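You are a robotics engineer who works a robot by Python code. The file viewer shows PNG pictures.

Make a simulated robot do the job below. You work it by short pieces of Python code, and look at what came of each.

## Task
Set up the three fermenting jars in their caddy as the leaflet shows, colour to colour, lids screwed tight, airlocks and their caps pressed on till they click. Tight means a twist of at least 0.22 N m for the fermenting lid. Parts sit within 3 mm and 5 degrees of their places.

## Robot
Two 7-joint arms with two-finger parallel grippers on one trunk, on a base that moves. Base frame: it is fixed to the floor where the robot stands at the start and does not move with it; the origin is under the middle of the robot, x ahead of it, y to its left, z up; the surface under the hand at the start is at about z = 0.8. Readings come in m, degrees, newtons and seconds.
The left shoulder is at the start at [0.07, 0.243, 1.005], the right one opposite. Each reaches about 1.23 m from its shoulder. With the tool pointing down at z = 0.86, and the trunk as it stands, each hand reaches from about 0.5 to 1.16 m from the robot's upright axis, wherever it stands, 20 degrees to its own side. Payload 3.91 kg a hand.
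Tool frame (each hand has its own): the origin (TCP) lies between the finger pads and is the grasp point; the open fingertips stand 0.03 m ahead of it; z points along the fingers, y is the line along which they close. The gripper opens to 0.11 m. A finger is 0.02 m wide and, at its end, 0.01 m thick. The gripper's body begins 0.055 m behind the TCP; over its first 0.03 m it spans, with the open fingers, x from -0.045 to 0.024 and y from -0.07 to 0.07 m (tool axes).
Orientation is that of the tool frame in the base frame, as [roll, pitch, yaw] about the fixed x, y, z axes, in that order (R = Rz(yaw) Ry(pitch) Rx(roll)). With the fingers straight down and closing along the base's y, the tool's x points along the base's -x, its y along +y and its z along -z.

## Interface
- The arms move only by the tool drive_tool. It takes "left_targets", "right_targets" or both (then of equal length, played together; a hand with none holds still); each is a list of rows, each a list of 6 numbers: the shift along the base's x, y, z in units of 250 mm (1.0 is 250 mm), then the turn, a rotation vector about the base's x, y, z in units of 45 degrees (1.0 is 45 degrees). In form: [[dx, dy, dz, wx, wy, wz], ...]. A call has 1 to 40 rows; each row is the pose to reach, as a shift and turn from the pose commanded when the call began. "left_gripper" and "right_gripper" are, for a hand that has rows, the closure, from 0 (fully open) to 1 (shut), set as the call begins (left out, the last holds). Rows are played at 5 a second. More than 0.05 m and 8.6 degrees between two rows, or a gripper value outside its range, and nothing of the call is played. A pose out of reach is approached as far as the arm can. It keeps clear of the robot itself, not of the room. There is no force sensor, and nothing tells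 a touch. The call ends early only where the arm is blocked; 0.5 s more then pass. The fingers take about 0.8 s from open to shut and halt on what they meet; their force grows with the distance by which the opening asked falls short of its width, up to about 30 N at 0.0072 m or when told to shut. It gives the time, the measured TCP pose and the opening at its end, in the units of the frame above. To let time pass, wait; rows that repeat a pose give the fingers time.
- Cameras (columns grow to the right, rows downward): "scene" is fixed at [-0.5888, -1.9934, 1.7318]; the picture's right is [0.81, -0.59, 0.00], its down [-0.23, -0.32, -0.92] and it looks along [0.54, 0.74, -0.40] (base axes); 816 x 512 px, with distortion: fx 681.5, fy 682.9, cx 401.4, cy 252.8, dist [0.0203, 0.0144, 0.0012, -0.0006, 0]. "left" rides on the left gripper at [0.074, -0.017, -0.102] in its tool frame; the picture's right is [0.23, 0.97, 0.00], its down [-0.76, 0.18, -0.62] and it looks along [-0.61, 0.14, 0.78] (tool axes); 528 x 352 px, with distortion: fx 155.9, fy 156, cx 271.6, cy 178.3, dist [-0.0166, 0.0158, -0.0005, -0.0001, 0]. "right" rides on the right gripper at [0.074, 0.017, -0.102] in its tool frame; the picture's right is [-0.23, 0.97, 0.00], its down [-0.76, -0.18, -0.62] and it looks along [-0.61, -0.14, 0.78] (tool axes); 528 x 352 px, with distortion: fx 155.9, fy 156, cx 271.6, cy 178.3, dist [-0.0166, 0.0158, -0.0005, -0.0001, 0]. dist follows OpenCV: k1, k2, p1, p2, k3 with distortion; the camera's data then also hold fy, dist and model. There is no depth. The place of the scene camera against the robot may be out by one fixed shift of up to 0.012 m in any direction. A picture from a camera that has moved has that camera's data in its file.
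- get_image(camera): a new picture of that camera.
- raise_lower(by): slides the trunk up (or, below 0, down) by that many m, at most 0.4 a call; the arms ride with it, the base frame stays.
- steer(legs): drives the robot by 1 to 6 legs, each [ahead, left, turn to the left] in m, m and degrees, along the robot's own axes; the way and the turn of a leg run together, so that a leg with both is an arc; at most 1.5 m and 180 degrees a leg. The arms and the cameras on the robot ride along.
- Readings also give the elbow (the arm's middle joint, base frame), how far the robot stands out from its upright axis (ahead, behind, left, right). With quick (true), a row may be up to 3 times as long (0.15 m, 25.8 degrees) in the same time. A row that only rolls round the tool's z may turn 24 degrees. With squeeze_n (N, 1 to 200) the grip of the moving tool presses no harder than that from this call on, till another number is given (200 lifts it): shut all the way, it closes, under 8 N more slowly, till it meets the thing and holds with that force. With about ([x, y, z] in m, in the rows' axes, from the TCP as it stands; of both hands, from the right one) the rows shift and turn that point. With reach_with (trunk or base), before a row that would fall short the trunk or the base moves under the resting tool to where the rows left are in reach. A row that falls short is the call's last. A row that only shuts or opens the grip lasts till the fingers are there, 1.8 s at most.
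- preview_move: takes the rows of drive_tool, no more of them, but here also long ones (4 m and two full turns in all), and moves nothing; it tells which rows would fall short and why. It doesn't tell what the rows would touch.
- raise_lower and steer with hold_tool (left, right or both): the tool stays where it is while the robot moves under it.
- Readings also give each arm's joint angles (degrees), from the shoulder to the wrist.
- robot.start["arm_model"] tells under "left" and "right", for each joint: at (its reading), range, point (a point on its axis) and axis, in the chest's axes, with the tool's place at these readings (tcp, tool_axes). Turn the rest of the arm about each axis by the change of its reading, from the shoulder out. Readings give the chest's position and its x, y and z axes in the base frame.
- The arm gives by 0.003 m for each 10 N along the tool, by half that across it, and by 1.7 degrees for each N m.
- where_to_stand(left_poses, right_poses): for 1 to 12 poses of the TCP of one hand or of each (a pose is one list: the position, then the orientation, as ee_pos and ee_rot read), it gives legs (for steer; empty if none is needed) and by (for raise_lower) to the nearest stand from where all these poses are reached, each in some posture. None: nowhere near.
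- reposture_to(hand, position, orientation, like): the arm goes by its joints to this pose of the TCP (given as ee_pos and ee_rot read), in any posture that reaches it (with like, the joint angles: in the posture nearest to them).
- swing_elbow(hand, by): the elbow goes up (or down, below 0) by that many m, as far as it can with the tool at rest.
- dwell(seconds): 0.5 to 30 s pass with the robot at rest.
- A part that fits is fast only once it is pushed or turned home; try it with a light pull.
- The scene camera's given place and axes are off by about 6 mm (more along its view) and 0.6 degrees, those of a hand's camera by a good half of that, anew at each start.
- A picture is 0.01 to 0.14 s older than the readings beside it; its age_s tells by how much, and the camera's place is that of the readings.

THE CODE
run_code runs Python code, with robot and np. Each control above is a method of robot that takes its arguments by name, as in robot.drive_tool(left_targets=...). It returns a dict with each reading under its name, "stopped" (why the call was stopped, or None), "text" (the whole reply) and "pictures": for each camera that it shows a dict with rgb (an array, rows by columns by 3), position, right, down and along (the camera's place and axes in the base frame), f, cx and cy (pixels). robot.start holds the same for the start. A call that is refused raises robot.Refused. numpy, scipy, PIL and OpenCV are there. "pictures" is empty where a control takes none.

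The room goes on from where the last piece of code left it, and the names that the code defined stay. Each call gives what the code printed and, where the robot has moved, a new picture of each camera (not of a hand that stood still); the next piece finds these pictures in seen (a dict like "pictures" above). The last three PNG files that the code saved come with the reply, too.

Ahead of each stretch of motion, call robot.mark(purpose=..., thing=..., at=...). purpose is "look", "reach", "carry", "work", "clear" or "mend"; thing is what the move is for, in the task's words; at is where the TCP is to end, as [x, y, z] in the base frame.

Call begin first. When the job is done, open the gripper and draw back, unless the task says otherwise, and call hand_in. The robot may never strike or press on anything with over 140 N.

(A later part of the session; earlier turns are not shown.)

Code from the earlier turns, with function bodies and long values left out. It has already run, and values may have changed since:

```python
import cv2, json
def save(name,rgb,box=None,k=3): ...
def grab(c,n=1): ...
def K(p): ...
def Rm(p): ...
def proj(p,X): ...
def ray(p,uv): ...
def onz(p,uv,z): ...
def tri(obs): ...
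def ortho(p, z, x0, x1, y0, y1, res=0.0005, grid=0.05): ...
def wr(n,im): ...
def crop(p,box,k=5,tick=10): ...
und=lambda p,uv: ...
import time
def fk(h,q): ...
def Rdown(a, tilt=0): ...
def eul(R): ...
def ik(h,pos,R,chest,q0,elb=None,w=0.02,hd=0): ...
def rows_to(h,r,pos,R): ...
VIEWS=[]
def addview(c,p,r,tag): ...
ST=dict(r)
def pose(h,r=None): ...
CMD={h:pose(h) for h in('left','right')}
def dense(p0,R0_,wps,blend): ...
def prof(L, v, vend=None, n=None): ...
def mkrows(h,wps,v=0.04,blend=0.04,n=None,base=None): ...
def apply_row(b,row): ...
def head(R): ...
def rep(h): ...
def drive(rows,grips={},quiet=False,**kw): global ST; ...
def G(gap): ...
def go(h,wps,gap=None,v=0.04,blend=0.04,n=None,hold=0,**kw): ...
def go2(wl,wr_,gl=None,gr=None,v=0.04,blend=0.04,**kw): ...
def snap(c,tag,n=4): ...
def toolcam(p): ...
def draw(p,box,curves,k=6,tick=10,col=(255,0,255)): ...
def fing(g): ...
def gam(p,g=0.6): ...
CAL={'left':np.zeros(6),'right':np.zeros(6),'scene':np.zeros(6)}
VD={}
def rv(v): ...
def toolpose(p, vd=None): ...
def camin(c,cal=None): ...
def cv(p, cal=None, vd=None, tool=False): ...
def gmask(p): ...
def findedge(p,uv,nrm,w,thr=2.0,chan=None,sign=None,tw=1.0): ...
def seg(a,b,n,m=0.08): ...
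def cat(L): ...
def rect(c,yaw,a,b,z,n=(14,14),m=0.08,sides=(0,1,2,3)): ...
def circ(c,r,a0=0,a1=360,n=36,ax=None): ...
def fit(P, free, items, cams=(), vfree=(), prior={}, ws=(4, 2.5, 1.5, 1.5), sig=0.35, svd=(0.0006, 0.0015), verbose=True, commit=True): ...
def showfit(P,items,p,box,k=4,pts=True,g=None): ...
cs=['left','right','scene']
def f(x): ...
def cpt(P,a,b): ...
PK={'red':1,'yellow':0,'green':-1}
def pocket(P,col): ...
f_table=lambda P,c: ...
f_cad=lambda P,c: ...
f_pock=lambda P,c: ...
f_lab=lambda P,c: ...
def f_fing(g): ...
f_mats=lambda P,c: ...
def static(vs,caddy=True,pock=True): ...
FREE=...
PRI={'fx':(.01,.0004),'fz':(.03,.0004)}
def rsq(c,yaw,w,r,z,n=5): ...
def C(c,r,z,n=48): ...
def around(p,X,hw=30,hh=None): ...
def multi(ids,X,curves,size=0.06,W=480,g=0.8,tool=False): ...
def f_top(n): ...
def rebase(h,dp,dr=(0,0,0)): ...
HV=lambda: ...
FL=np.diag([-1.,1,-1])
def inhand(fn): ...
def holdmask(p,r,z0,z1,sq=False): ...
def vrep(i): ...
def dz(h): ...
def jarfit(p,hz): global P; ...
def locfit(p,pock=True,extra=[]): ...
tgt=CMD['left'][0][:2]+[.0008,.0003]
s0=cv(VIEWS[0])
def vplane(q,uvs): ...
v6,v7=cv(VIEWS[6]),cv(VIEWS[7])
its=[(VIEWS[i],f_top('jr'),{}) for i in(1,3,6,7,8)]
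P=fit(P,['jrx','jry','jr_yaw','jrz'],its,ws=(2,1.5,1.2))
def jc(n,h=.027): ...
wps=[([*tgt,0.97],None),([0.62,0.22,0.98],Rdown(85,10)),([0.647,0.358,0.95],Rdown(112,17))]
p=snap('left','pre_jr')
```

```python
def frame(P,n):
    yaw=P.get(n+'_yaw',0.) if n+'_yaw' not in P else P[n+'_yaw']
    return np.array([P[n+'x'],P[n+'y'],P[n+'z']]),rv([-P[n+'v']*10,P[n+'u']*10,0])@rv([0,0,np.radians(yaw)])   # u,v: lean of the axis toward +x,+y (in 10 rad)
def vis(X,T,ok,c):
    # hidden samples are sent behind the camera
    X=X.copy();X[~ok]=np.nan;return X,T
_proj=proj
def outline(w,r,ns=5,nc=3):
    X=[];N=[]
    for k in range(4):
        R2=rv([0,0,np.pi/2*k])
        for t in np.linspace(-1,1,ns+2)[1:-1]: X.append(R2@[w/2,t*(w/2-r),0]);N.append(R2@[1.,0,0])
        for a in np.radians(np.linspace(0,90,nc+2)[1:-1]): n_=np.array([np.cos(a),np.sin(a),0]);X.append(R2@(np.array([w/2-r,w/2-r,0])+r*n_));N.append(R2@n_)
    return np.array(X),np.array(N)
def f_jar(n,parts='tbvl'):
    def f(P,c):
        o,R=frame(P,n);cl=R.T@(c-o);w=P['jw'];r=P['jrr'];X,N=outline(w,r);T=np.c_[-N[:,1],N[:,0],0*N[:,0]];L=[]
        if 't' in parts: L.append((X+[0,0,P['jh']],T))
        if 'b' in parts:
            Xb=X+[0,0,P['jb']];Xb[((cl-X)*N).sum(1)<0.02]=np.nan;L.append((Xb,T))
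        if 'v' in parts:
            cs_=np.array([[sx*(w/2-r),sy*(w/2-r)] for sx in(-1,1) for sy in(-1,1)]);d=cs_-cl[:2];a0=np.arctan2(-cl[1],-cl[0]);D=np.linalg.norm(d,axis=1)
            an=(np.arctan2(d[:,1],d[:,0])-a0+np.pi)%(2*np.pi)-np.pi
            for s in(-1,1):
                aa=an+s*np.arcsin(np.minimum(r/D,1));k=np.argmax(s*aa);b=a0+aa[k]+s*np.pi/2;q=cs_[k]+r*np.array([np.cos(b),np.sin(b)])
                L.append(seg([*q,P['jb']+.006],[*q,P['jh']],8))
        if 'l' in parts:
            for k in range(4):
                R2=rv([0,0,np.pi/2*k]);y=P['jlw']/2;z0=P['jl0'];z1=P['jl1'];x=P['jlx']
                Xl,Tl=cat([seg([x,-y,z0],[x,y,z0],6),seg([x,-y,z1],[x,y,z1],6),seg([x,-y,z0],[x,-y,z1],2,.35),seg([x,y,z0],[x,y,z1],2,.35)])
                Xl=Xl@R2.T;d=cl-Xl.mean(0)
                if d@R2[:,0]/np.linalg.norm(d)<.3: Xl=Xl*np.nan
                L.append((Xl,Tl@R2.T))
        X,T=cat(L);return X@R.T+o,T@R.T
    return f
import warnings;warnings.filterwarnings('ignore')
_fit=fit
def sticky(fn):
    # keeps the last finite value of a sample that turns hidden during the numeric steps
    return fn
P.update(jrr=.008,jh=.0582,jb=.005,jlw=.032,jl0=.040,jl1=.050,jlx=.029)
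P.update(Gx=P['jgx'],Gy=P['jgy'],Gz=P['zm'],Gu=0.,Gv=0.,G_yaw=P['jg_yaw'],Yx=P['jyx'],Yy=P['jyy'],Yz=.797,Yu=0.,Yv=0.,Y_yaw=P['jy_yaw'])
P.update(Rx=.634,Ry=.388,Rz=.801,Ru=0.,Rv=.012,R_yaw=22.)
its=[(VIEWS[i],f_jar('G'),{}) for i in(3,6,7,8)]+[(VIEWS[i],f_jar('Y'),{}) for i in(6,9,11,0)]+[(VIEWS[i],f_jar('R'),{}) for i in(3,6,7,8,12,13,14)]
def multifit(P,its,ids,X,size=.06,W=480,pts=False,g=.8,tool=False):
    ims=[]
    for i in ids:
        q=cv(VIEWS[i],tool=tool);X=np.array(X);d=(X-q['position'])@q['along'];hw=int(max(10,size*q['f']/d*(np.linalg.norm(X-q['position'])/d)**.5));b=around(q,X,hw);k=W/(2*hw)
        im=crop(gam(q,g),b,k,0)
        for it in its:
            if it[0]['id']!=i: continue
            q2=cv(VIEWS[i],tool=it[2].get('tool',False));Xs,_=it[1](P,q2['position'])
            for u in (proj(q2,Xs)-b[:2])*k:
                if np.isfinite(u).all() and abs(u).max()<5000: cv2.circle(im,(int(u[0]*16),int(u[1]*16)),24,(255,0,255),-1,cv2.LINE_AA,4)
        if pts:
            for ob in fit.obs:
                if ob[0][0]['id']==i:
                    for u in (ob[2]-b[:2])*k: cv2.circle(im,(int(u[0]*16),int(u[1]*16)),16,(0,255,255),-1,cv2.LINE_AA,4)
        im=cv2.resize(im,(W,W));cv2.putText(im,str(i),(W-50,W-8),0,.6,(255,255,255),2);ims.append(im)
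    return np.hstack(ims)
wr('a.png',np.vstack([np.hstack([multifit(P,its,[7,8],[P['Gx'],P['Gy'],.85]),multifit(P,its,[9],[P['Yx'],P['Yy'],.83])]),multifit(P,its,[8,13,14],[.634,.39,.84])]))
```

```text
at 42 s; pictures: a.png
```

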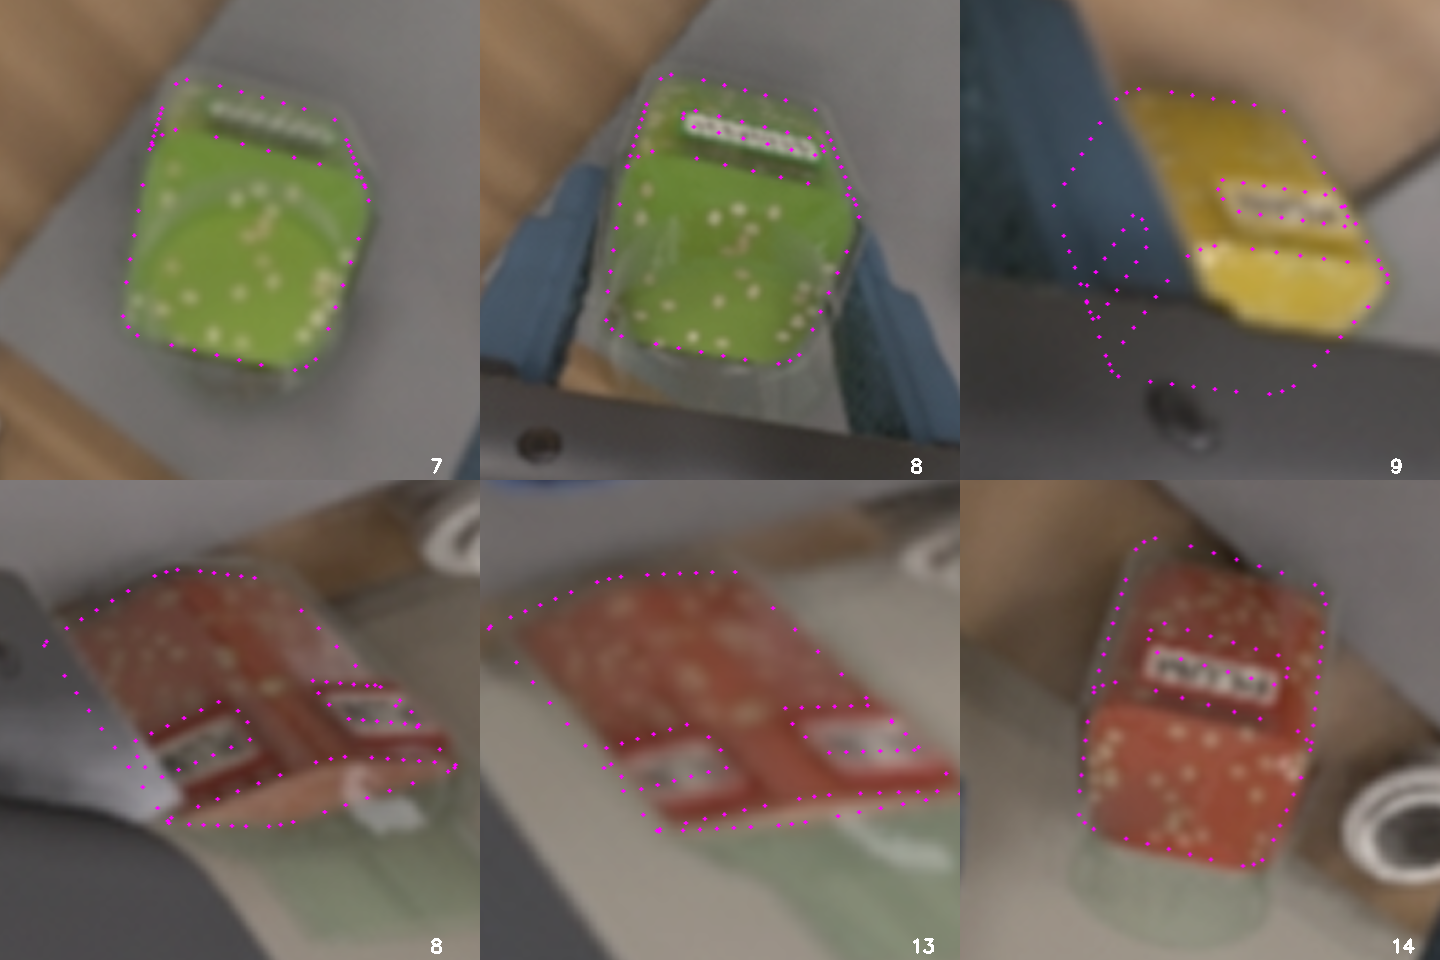

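```python
FITSRC='''
def fit(P,free,items,cams=(),vfree=(),prior={},ws=(4,2.5,1.5,1.5),sig=0.35,svd=(.0006,.0015),verbose=True,commit=True):
    P=dict(P);nf=len(free);vfree=list(vfree)
    x0=np.r_[[P[k] for k in free],np.ravel([CAL[c] for c in cams]),np.ravel([VD.get(i,np.zeros(6)) for i in vfree])]
    def un(x):
        Q=dict(P);Q.update(zip(free,x[:nf]));cal={c:x[nf+6*i:nf+6*i+6] for i,c in enumerate(cams)};o=nf+6*len(cams)
        return Q,cal,{v:x[o+6*i:o+6*i+6] for i,v in enumerate(vfree)}
    class Tr(dict):
        def __getitem__(s,k): s.used.add(k);return dict.__getitem__(s,k)
    def pj(it,Q,cal,vd,cache,tan=False):
        p,fn,o=it;key=(p['id'],o.get('tool',False))
        if key not in cache: cache[key]=cv(p,cal.get(p['cam']),vd.get(p['id']),key[1])
        q=cache[key];X,T=fn(Q,q['position']);uv=proj(q,X)
        if not tan: return uv
        t=proj(q,X+T*1e-4)-uv;t/=np.linalg.norm(t,axis=1)[:,None]+1e-12
        return uv,np.c_[t[:,1],-t[:,0]],((X-q['position'])@q['along'])>.02
    x=x0.copy();pr_m=np.zeros(len(x));pr_w=np.zeros(len(x))
    for i,k in enumerate(free):
        if k in prior: pr_m[i],pr_w[i]=prior[k][0],1/prior[k][1]
        else: pr_m[i],pr_w[i]=x0[i],(1/20 if k.endswith('yaw') else 1/.02)
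    for i,c in enumerate(cams): pr_w[nf+6*i:nf+6*i+6]=1/np.r_[[.008 if c=='scene' else .004]*3,[.01 if c=='scene' else .006]*3]
    o=nf+6*len(cams);pr_w[o:]=np.tile(1/np.r_[[svd[0]]*3,[svd[1]]*3],len(vfree))
    for w in ws:
        Q,cal,vd=un(x);obs=[];cache={}
        for it in items:
            T=Tr(Q);T.used=set();uv,nr,ok=pj(it,T,cal,vd,cache,True);p=it[0];o_=it[2];H,W=p['rgb'].shape[:2]
            ok&=(uv[:,0]>3)&(uv[:,0]<W-4)&(uv[:,1]>3)&(uv[:,1]<H-4)&np.isfinite(nr).all(1)
            if not ok.any(): continue
            m=gmask(p);m=p['_mb'] if o_.get('nomask') else (p.get('_mf',m) if o_.get('tool') else m)
            if 'mask' in o_: m=m|o_['mask']
            ii=np.round(uv[ok]).astype(int);ok[ok]=m[ii[:,1],ii[:,0]]==0
            if not ok.any(): continue
            e,gd,b=findedge(p,uv[ok],nr[ok],w*o_.get('wf',1),o_.get('thr',4),o_.get('chan'),o_.get('sign'))
            idx=np.where(ok)[0][gd]
            if len(idx)==0: continue
            dep=[i for i,k in enumerate(free) if k in T.used]
            if p['cam'] in cams: j=nf+6*list(cams).index(p['cam']);dep+=list(range(j,j+6))
            if p['id'] in vfree and not o_.get('tool'): j=nf+6*len(cams)+6*vfree.index(p['id']);dep+=list(range(j,j+6))
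            obs.append((it,idx,e[gd],nr[idx],set(dep),o_.get('w',1)))
        def res(ob,U,cache): return ((pj(ob[0],*U,cache)[ob[1]]-ob[2])*ob[3]).sum(1)
        for _ in range(2):
            U=un(x);cache={};rs=[res(ob,U,cache) for ob in obs];Js=[np.zeros((len(r_),len(x))) for r_ in rs]
            for j in range(len(x)):
                dx=x.copy();dx[j]+=1e-6;U=un(dx);cache={}
                for k,ob in enumerate(obs):
                    if j in ob[4]: Js[k][:,j]=(res(ob,U,cache)-rs[k])/1e-6
            r_=np.concatenate(rs);J=np.vstack(Js);c=max(sig,w*.25)
            bad=~(np.isfinite(r_)&np.isfinite(J).all(1)&(abs(J).max(1)<2e4));r_[bad]=0;J[bad]=0
            wt=np.concatenate([np.full(len(a),ob[5]) for a,ob in zip(rs,obs)])/(1+(r_/c)**2)/sig**2/3
            A=J.T@(J*wt[:,None])+np.diag(pr_w**2);x=x-np.linalg.solve(A,J.T@(wt*r_)+pr_w**2*(x-pr_m))
    Q,cal,vd=un(x);sd=np.sqrt(np.diag(np.linalg.inv(A)))
    if commit: CAL.update({c:v.copy() for c,v in cal.items()});VD.update({c:v.copy() for c,v in vd.items()})
    fit.obs=obs;fit.rs=rs;fit.vd=vd;fit.cal=cal;fit.sd=dict(zip(free,sd))
    if verbose:
        fm=lambda k,i:('%s=%.2f(%.2f)'%(k,Q[k],sd[i]) if k.endswith('yaw') else '%s=%.1f(%.1f)deg'%(k,Q[k]*573,sd[i]*573) if k[-1] in 'uv' else '%s=%.1f(%.1f)'%(k,Q[k]*1e3,sd[i]*1e3))
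        print('n',len(r_),'med|r| %.2f'%np.median(abs(r_)),'inl %.2f'%np.mean(abs(r_)<.6),' '.join(fm(k,i) for i,k in enumerate(free)))
        for i,c in enumerate(cams): print(' cal',c,np.round(cal[c][:3]*1e3,1),np.round(np.degrees(cal[c][3:]),2),'sd',np.round(sd[nf+6*i:nf+6*i+3]*1e3,1),np.round(np.degrees(sd[nf+6*i+3:nf+6*i+6]),2))
    return Q
'''
exec(FITSRC)
def holdmask(p,r,z0,z1,sq=False):
    m=gmask(p);p.setdefault('_mf',m.copy());q=cv(p,tool=True)
    B=np.vstack([(rsq((0,0),0,2*r,.005,z) if sq else C((0,0),r,z)) for z in(z0,z1)])@FL
    mm=np.zeros_like(m);cv2.fillConvexPoly(mm,cv2.convexHull(np.round(proj(q,B)).astype(np.int32)),1)
    p['_m']=m|cv2.dilate(mm,np.ones((5,5),np.uint8))
P.update(Ry=.392,Rz=.803)
its=[(VIEWS[i],f_jar('G'),{'nomask':i==8}) for i in(3,6,7,8)]+[(VIEWS[i],f_jar('Y'),{}) for i in(6,9,11,0)]+[(VIEWS[i],f_jar('R'),{}) for i in(3,6,7,8,12,13,14)]
P=fit(P,['Rx','Ry','Rz','Ru','Rv','R_yaw'],its[8:],ws=(4,3,2.5,2))
P=fit(P,['Rx','Ry','Rz','Ru','Rv','R_yaw','Gx','Gy','G_yaw','Yx','Yy','Yz','Y_yaw','jw','jh','jb','jrr','jlw','jl0','jl1','jlx'],its,ws=(2,1.5,1.2,1.2))
wr('a.png',np.vstack([np.hstack([multifit(P,its,[7,8],[P['Gx'],P['Gy'],.85]),multifit(P,its,[9],[P['Yx'],P['Yy'],.83])]),multifit(P,its,[8,13,14],[.634,.39,.84])]))
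```

```text
n 483 med|r| 0.56 inl 0.52 Rx=632.7(0.2) Ry=388.8(0.3) Rz=801.8(0.1) Ru=-0.0(0.3)deg Rv=10.5(0.2)deg R_yaw=26.26(0.45)
n 951 med|r| 0.22 inl 0.85 Rx=631.1(0.2) Ry=389.3(0.3) Rz=801.3(0.4) Ru=0.5(0.2)deg Rv=8.1(0.2)deg R_yaw=27.54(0.45) Gx=655.9(0.1) Gy=68.7(0.2) G_yaw=25.17(0.40) Yx=514.0(0.1) Yy=-15.3(0.2) Yz=797.8(0.5) Y_yaw=16.08(0.58) jw=51.4(0.1) jh=58.0(0.4) jb=6.7(0.4) jrr=10.5(0.3) jlw=31.6(0.4) jl0=41.8(0.4) jl1=53.0(0.4) jlx=29.0(0.2)
at 42 s; pictures: a.png
```

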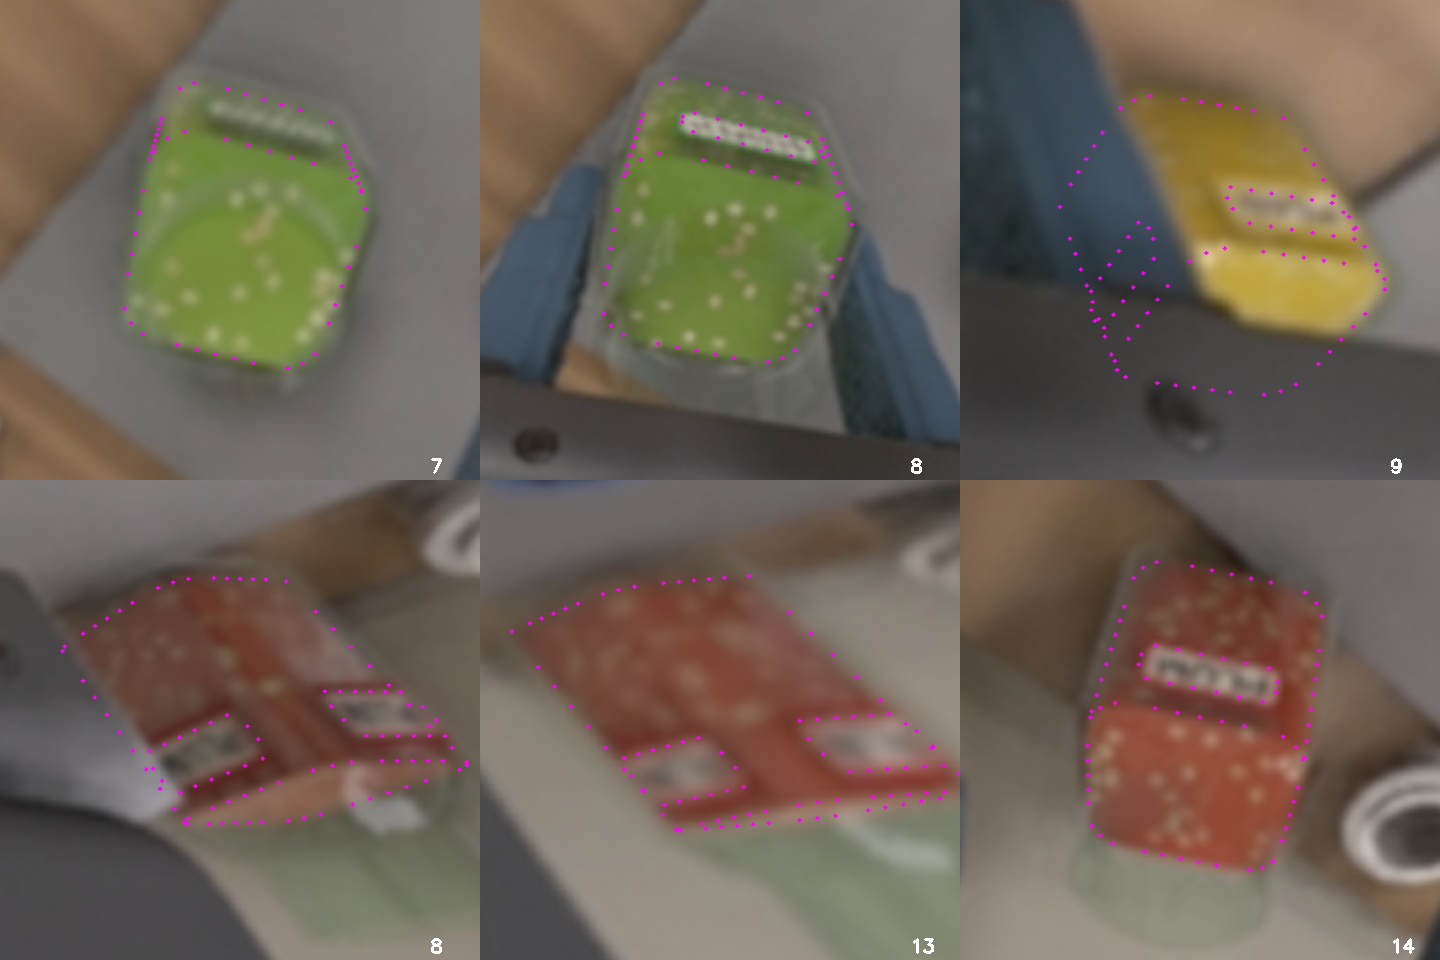

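```python
def wallgap(pos,R):
    B=np.array([[x,y,z] for x in(-.045,.024) for y in(-.07,.07) for z in(-.055,-.085)])@R.T+pos
    return np.min((0.457-0.0716*(B[:,0]-.642))-B[:,1])
o,Rj=frame(P,'R');Rg=Rj@Rdown(90,30)
pad=o+Rj@[0,-.005,.053];gp=pad-Rg[:,2]*.015
print(gp,head(Rg),wallgap(gp,Rg))
pre=gp-Rg[:,2]*.045+[0,0,.005];print(pre,wallgap(pre,Rg))
go('left',[(pre,Rg),(gp,Rg)],v=0.022,blend=.02)
p=snap('left','at_jr');t,R=locfit(p)
P2=fit(P,['Rx','Ry','Rz','Ru','Rv','R_yaw'],[(p,f_jar('R'),{})],ws=(2,1.5),prior={k:(P[k],s) for k,s in(('Rx',.001),('Ry',.001),('Rz',.001),('Ru',.002),('Rv',.002),('R_yaw',1))})
o2,Rj2=frame(P2,'R');print('pad pt in jar frame',Rj2.T@(t+R[:,2]*.015-o2), eul(Rj2.T@R@Rdown(90,30).T))
wr('a.png',multifit(P2,[(p,f_jar('R'),{})],[p['id']],pad,.07,800))
```

```text
[0.6374 0.3876 0.8681] 115.5301653181376 0.013639499935528543
[0.6481 0.3734 0.9144] 0.027136744116698308
left t 43.9 p [0.6365 0.3866 0.8677] hd 115.30 zax [-0.2443  0.3169] gap 0.084 | meas-cmd mm [-0.9 -1.  -0.4] deg [-0.02  0.4  -0.07] | q [  82.   71.  -90.   74. -108.   97.  -60.] el [0.18 0.32 1.12] 
n 40 med|r| 0.20 inl 0.95 
15 at_jr fit-reading [ 1.7 -0.6 -0.9] fit-campose [-0.5 -1.9 -3.3] tool [0.6382 0.386  0.8668] hd 115.30 tilt [-13.91  18.2 ]
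n 66 med|r| 0.47 inl 0.67 Rx=630.8(0.4) Ry=388.9(0.4) Rz=801.8(0.3) Ru=0.2(0.4)deg Rv=8.3(0.3)deg R_yaw=27.76(0.65)
pad pt in jar frame [ 0.0005 -0.0065  0.051 ] [ 0.446   0.4083 -0.2714]
at 44 s; pictures: scene, left, a.png
```

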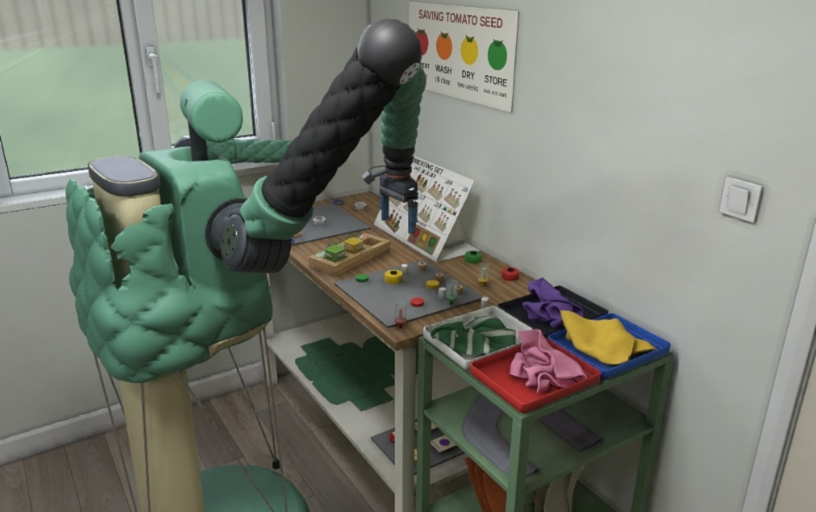

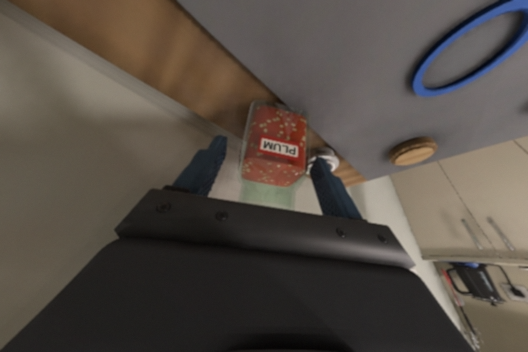

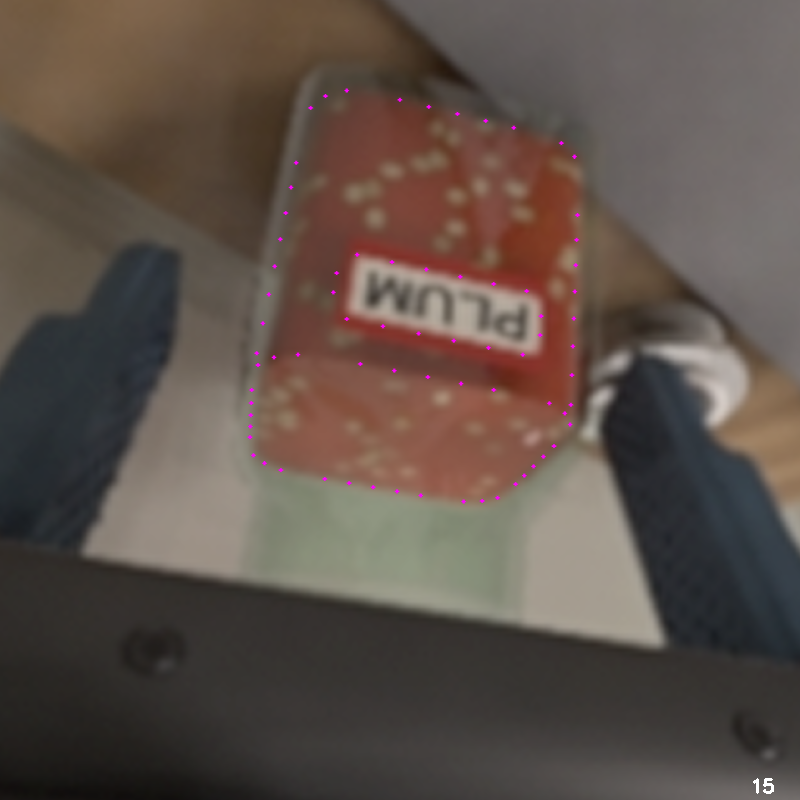

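```python
go('left',[(CMD['left'][0],None)],gap=0.0,n=1,squeeze_n=30)
pk=pocket(P,'red');print(pk)
Rp=Rdown(P['c_yaw']+90,30);Rjp=rv([0,0,np.radians(P['c_yaw'])])
off=Rjp@[0,-.0062,.0515]-Rp[:,2]*.015   # TCP from the jar's bottom centre
robot.mark(purpose='carry',thing='red fermenting jar',at=list(np.r_[pk,.809]+off))
g0=CMD['left'][0]
go('left',[(g0+[0.003,-.008,.05],None),(np.r_[pk,.875]+off+[-.005,.15,0],Rp),(np.r_[pk,.875]+off,Rp),(np.r_[pk,.852]+off,Rp)],v=0.04,blend=0.03)
p=snap('left','pre_pr')
t,R=toolpose(p)
m=gmask(p);p['_mf']=m.copy();mm=np.zeros_like(m);B=np.vstack([rsq(pk,15,.062,.005,z) for z in(.851,.945)]);cv2.fillConvexPoly(mm,cv2.convexHull(np.round(proj(cv(p),B)).astype(np.int32)),1);p['_m']=m|mm
t,R=locfit(p)
P.update(Rx=pk[0],Ry=pk[1],Rz=.853,Ru=0.,Rv=0.,R_yaw=P['c_yaw'])
its=[(p,f_jar('R'),{'nomask':True})]
P2=fit(P,['Rx','Ry','Rz','Ru','Rv','R_yaw'],its,ws=(3,2,1.5),prior={k:(P[k],s) for k,s in(('Rx',.002),('Ry',.002),('Rz',.0015),('Ru',.002),('Rv',.003),('R_yaw',.7))})
wr('a.png',showfit(P2,its+static([p]),p,(130,20,440,230),5,False))
```

```text
left t 45.2 p [0.6365 0.3864 0.8678] hd 115.40 zax [-0.2424  0.3195] gap 0.0579 | meas-cmd mm [-0.9 -1.2 -0.3] deg [ 0.15  0.28 -0.05] | q [  82.   71.  -90.   75. -109.   97.  -59.] el [0.18 0.32 1.12] 
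[ 0.6171 -0.1604]
left t 49.8 p [ 0.6204 -0.1744  0.9172] hd 104.70 zax [-0.1299  0.4813] gap 0.0578 | meas-cmd mm [-0.3 -0.8  0.7] deg [-0.14  0.14 -0.25] | q [ 103.   40. -114.  108.  -91.  102.  -10.] el [0.39 0.15 1.23] 
n 136 med|r| 0.33 inl 0.68 
16 pre_pr fit-reading [ 1.8  1.5 -0.1] fit-campose [ 0.8  0.9 -1.2] tool [ 0.6222 -0.1729  0.9171] hd 104.71 tilt [-7.4  27.58]
n 64 med|r| 0.48 inl 0.58 Rx=617.8(0.4) Ry=-161.8(0.5) Rz=851.6(0.5) Ru=-0.0(0.4)deg Rv=2.5(0.4)deg R_yaw=14.66(0.54)
at 50 s; pictures: scene, left, a.png
```

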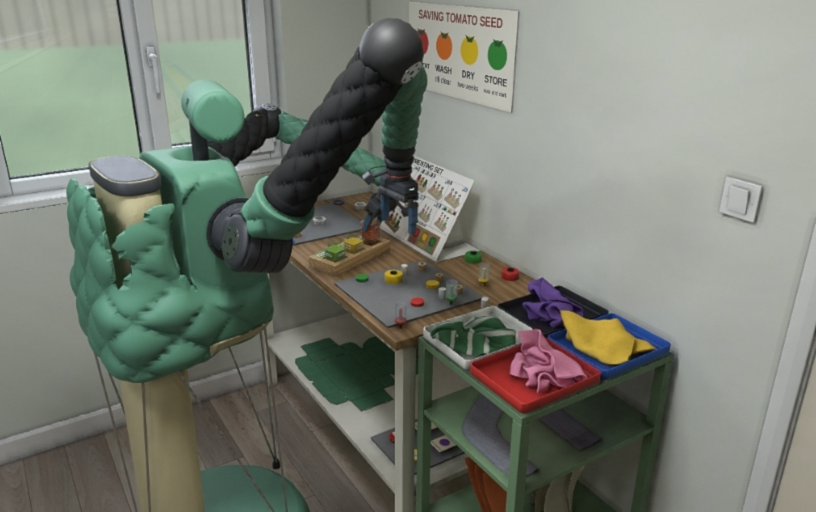

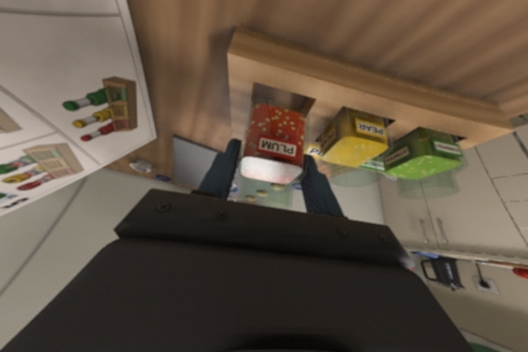

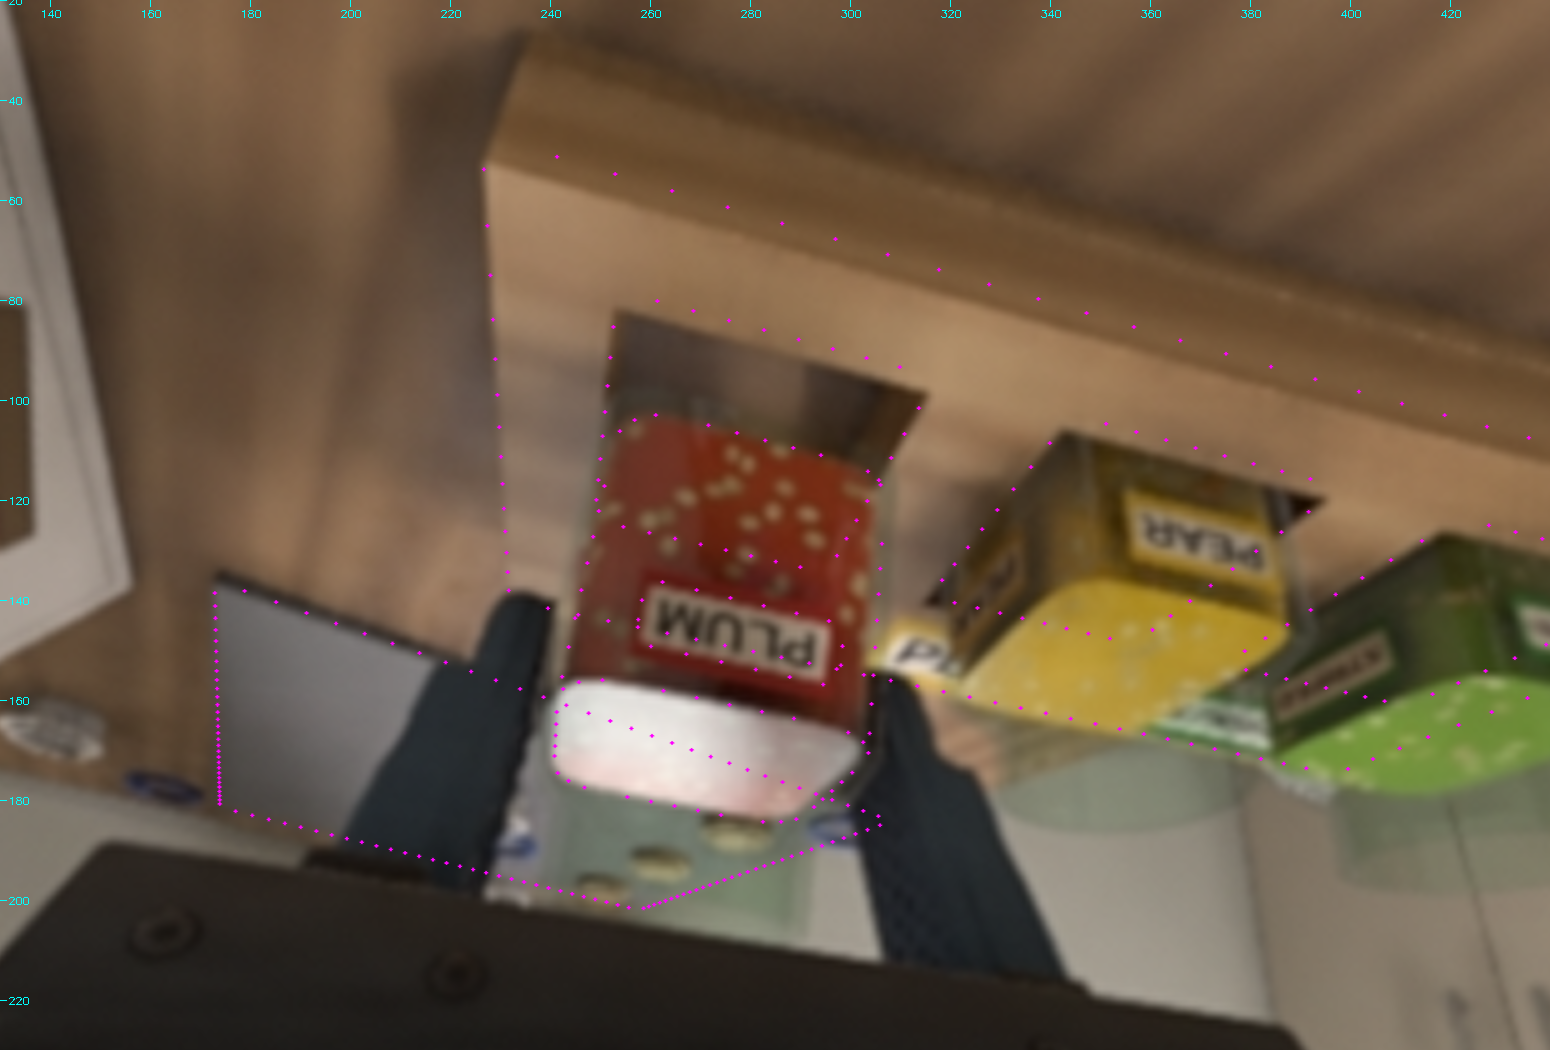

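```python
VD[16]=np.zeros(6)
def f_pock1(k): return lambda P,c:rect(pocket(P,k),P['c_yaw'],P['pw'],P['pw'],P['cz'],(8,8),.12)
f_pocknear=lambda P,c:cat([rect(pocket(P,k),P['c_yaw'],P['pw'],P['pw'],P['cz'],(8,8),.12,(0,)) for k in PK])
f_cadR=lambda P,c:rect((P['cx'],P['cy']),P['c_yaw'],P['ca'],P['cb'],P['cz'],(30,14),.04,(0,1))
it16=[(p,f_mats,{}),(p,f_cadR,{}),(p,f_pock1('red'),{}),(p,f_pocknear,{})]
wr('a.png',showfit(P,it16,p,(130,0,528,230),4,False))
fit(P,[],it16,vfree=[16],ws=(7,5,3,2,1.5),svd=(.003,.005));vrep(16)
wr('b.png',showfit(P,it16,p,(130,0,528,230),4,True))
```

```text
n 109 med|r| 0.09 inl 1.00 
16 pre_pr fit-reading [ 3.1 -2.3  0.6] fit-campose [ 2.1 -2.9 -0.6] tool [ 0.6235 -0.1767  0.9178] hd 104.75 tilt [-7.68 27.58]
at 50 s; pictures: a.png, b.png
```

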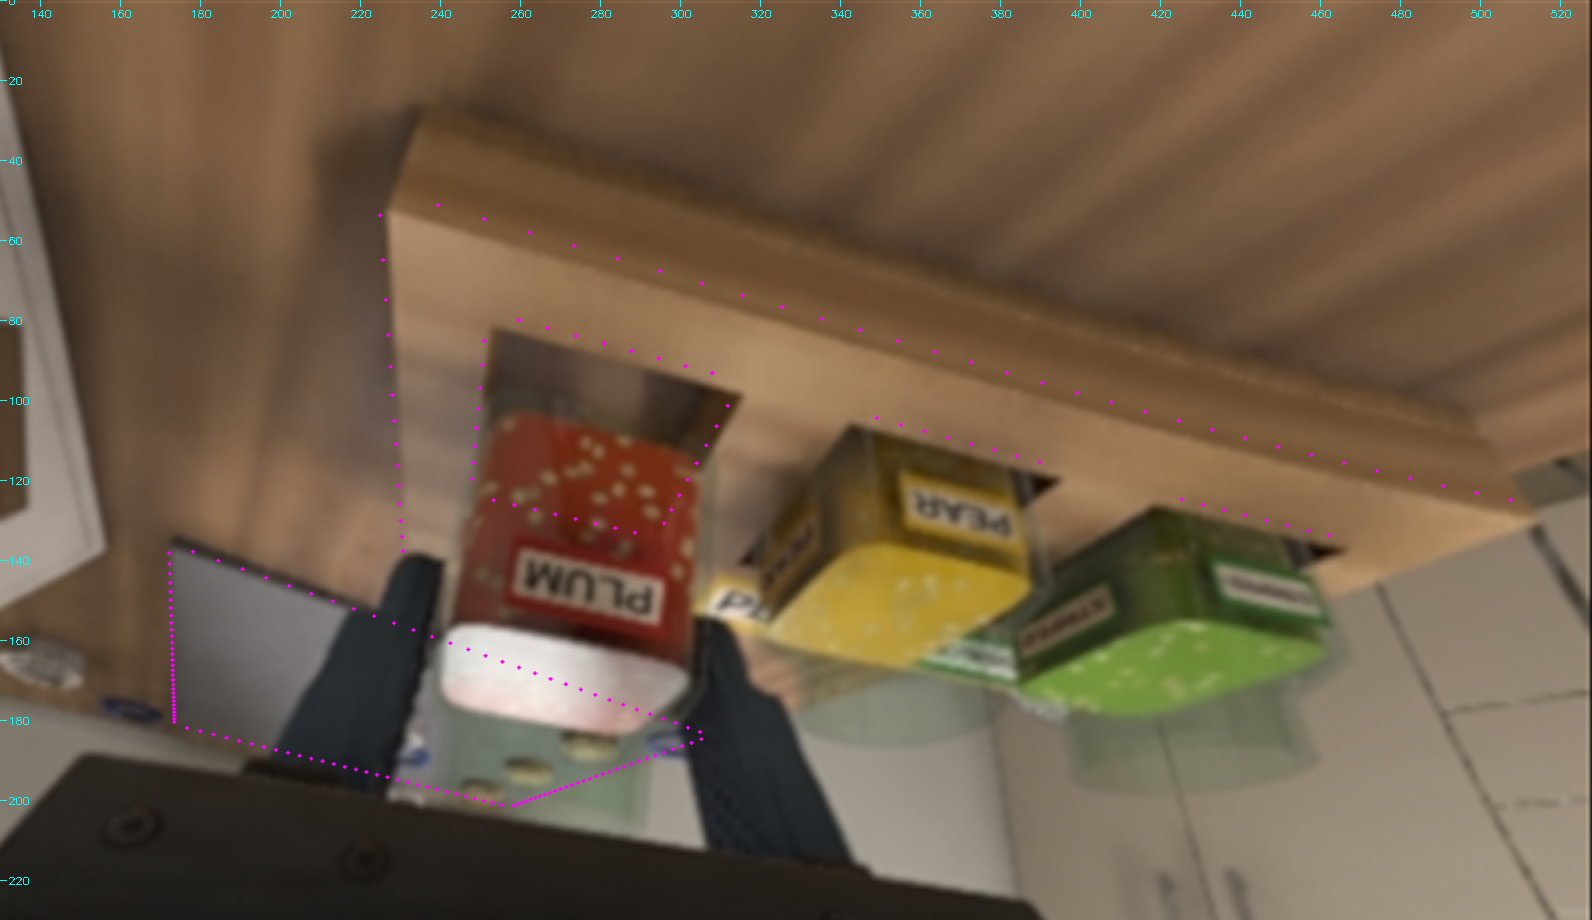

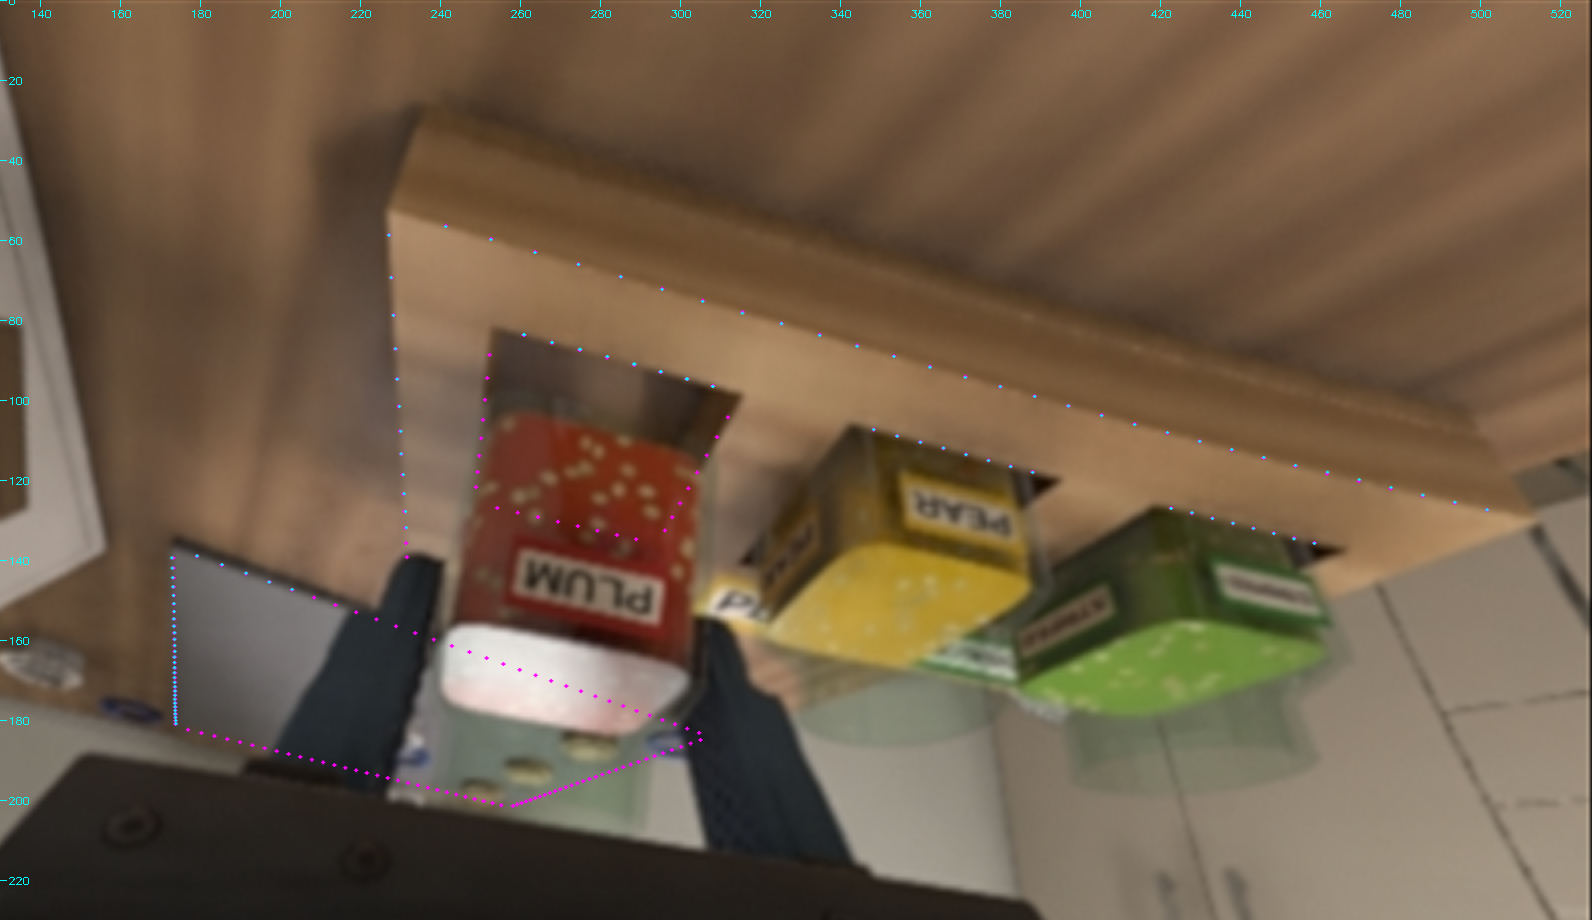

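```python
ITEMS={i:static([VIEWS[i]],pock=(i<10 or i==11)) for i in range(16)};ITEMS[16]=it16
def allits(fing=True,ids=None): return [it for i in (ids or ITEMS) for it in ITEMS[i] if fing or not it[2].get('tool')]
bak=(dict(P),{k:v.copy() for k,v in CAL.items()},{k:v.copy() for k,v in VD.items()})
t0=time.time()
Pa=fit(P,[k for k in FREE if k not in('fx','fz')],allits(False),cams=cs,vfree=HV(),prior=PRI,ws=(2,1.5,1.5))
for i in HV(): vrep(i)
q=cv(VIEWS[6],tool=True);print(camin('left')[0],time.time()-t0)
wr('a.png',np.vstack([draw(gam(cv(VIEWS[6],tool=True)),(170,120,370,210),fing(.11),7),draw(gam(cv(VIEWS[15],tool=True)),(170,120,370,210),fing(.084),7)]))
```

```text
n 2642 med|r| 0.12 inl 0.93 zm=807.0(2.1) t_yaw=-4.01(0.07) ma=338.3(0.4) mb=329.0(0.5) ma2=339.0(0.5) mb2=330.0(0.6) mLx=585.3(0.7) mLy=203.2(0.4) mRx=536.6(0.8) mRy=-484.8(0.7) cx=527.7(0.7) cy=-172.2(0.5) c_yaw=15.09(0.08) cz=839.5(2.1) ca=280.3(0.4) cb=120.1(0.2) pw=60.1(0.1) pp=88.1(0.2) po=-11.9(0.1)
 cal left [-0.5 -0.3 -0.7] [-0.13 -0.41  0.21] sd [0.7 1.6 1.5] [0.05 0.06 0.05]
 cal right [4.9 2.3 5.7] [0.49 0.06 0.04] sd [1.  2.  1.6] [0.11 0.09 0.09]
 cal scene [ 1.6 -0.2 -4. ] [-0.27 -0.05  0.16] sd [3.4 2.6 4. ] [0.05 0.08 0.05]
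1 start fit-reading [ 0.3 -0.6 -0.1] fit-campose [-0.5  0.   0.2] tool [ 0.7752 -0.0913  1.1574] hd -0.01 tilt [0.04 0.09]
2 start fit-reading [-0.2 -0.8  0.4] fit-campose [0.2 1.  0.2] tool [ 0.4038 -0.6203  1.1149] hd 0.01 tilt [-0.06  0.08]
3 start2 fit-reading [0.5 0.6 0.4] fit-campose [-0.3 -1.  -0.1] tool [ 0.7745 -0.0876  1.1568] hd 0.10 tilt [0.01 0.03]
4 start2 fit-reading [0.4 0.4 0.5] fit-campose [-0.2 -0.4 -1.2] tool [ 0.4043 -0.6163  1.1147] hd 0.09 tilt [-0.12  0.  ]
6 overjars fit-reading [0.1 0.4 0.7] fit-campose [ 0.  -0.   0.4] tool [0.5596 0.0196 1.0829] hd 15.21 tilt [0.11 0.05]
7 pre_jg fit-reading [ 0.2  0.5 -0.7] fit-campose [ 0.1 -0.2 -0. ] tool [0.6555 0.0678 0.957 ] hd 26.48 tilt [-0.29  0.07]
8 grip_jg fit-reading [ 0.2 -0.5  0.1] fit-campose [-0.3 -0.1 -0.1] tool [0.6565 0.0681 0.872 ] hd 25.88 tilt [ 0.05 -0.19]
9 pre_pg fit-reading [-0.4  0.6 -0.5] fit-campose [-0.4 -0.3  0.4] tool [ 0.4464 -0.2068  0.9233] hd 14.74 tilt [-0.09  0.03]
10 in_pg fit-reading [-0.6  0.1 -0.1] fit-campose [-0.1  0.3 -1.2] tool [ 0.4472 -0.2062  0.8763] hd 15.21 tilt [-0.04 -0.14]
11 pre_jy fit-reading [ 0.8  0.2 -0. ] fit-campose [-0.1 -0.3 -0. ] tool [ 0.5143 -0.0156  0.9402] hd 17.03 tilt [ 0.16 -0.03]
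12 pre_py fit-reading [-0.1 -0.5 -0.1] fit-campose [-0.3  0.5 -0.1] tool [ 0.5315 -0.1831  0.9194] hd 15.20 tilt [ 0.16 -0.16]
13 in_py fit-reading [ 0.1 -0.4  0.1] fit-campose [0.4 0.5 0.6] tool [ 0.5333 -0.1835  0.8797] hd 15.15 tilt [ 0.16 -0.04]
14 pre_jr fit-reading [-0.1 -0.4 -0.1] fit-campose [-0.2  0.4  0.5] tool [0.647  0.357  0.9512] hd 111.83 tilt [-6.26 15.48]
15 at_jr fit-reading [1.1 0.4 0.9] fit-campose [-1.  -0.9 -1.4] tool [0.6376 0.387  0.8686] hd 115.29 tilt [-13.96  18.17]
16 pre_pr fit-reading [0.6 0.5 0.7] fit-campose [-0.4  0.  -0.4] tool [ 0.621  -0.1739  0.9179] hd 104.73 tilt [-7.5  27.59]
[ 0.0745 -0.0177 -0.1023] 7.855846405029297
at 50 s; pictures: a.png
```

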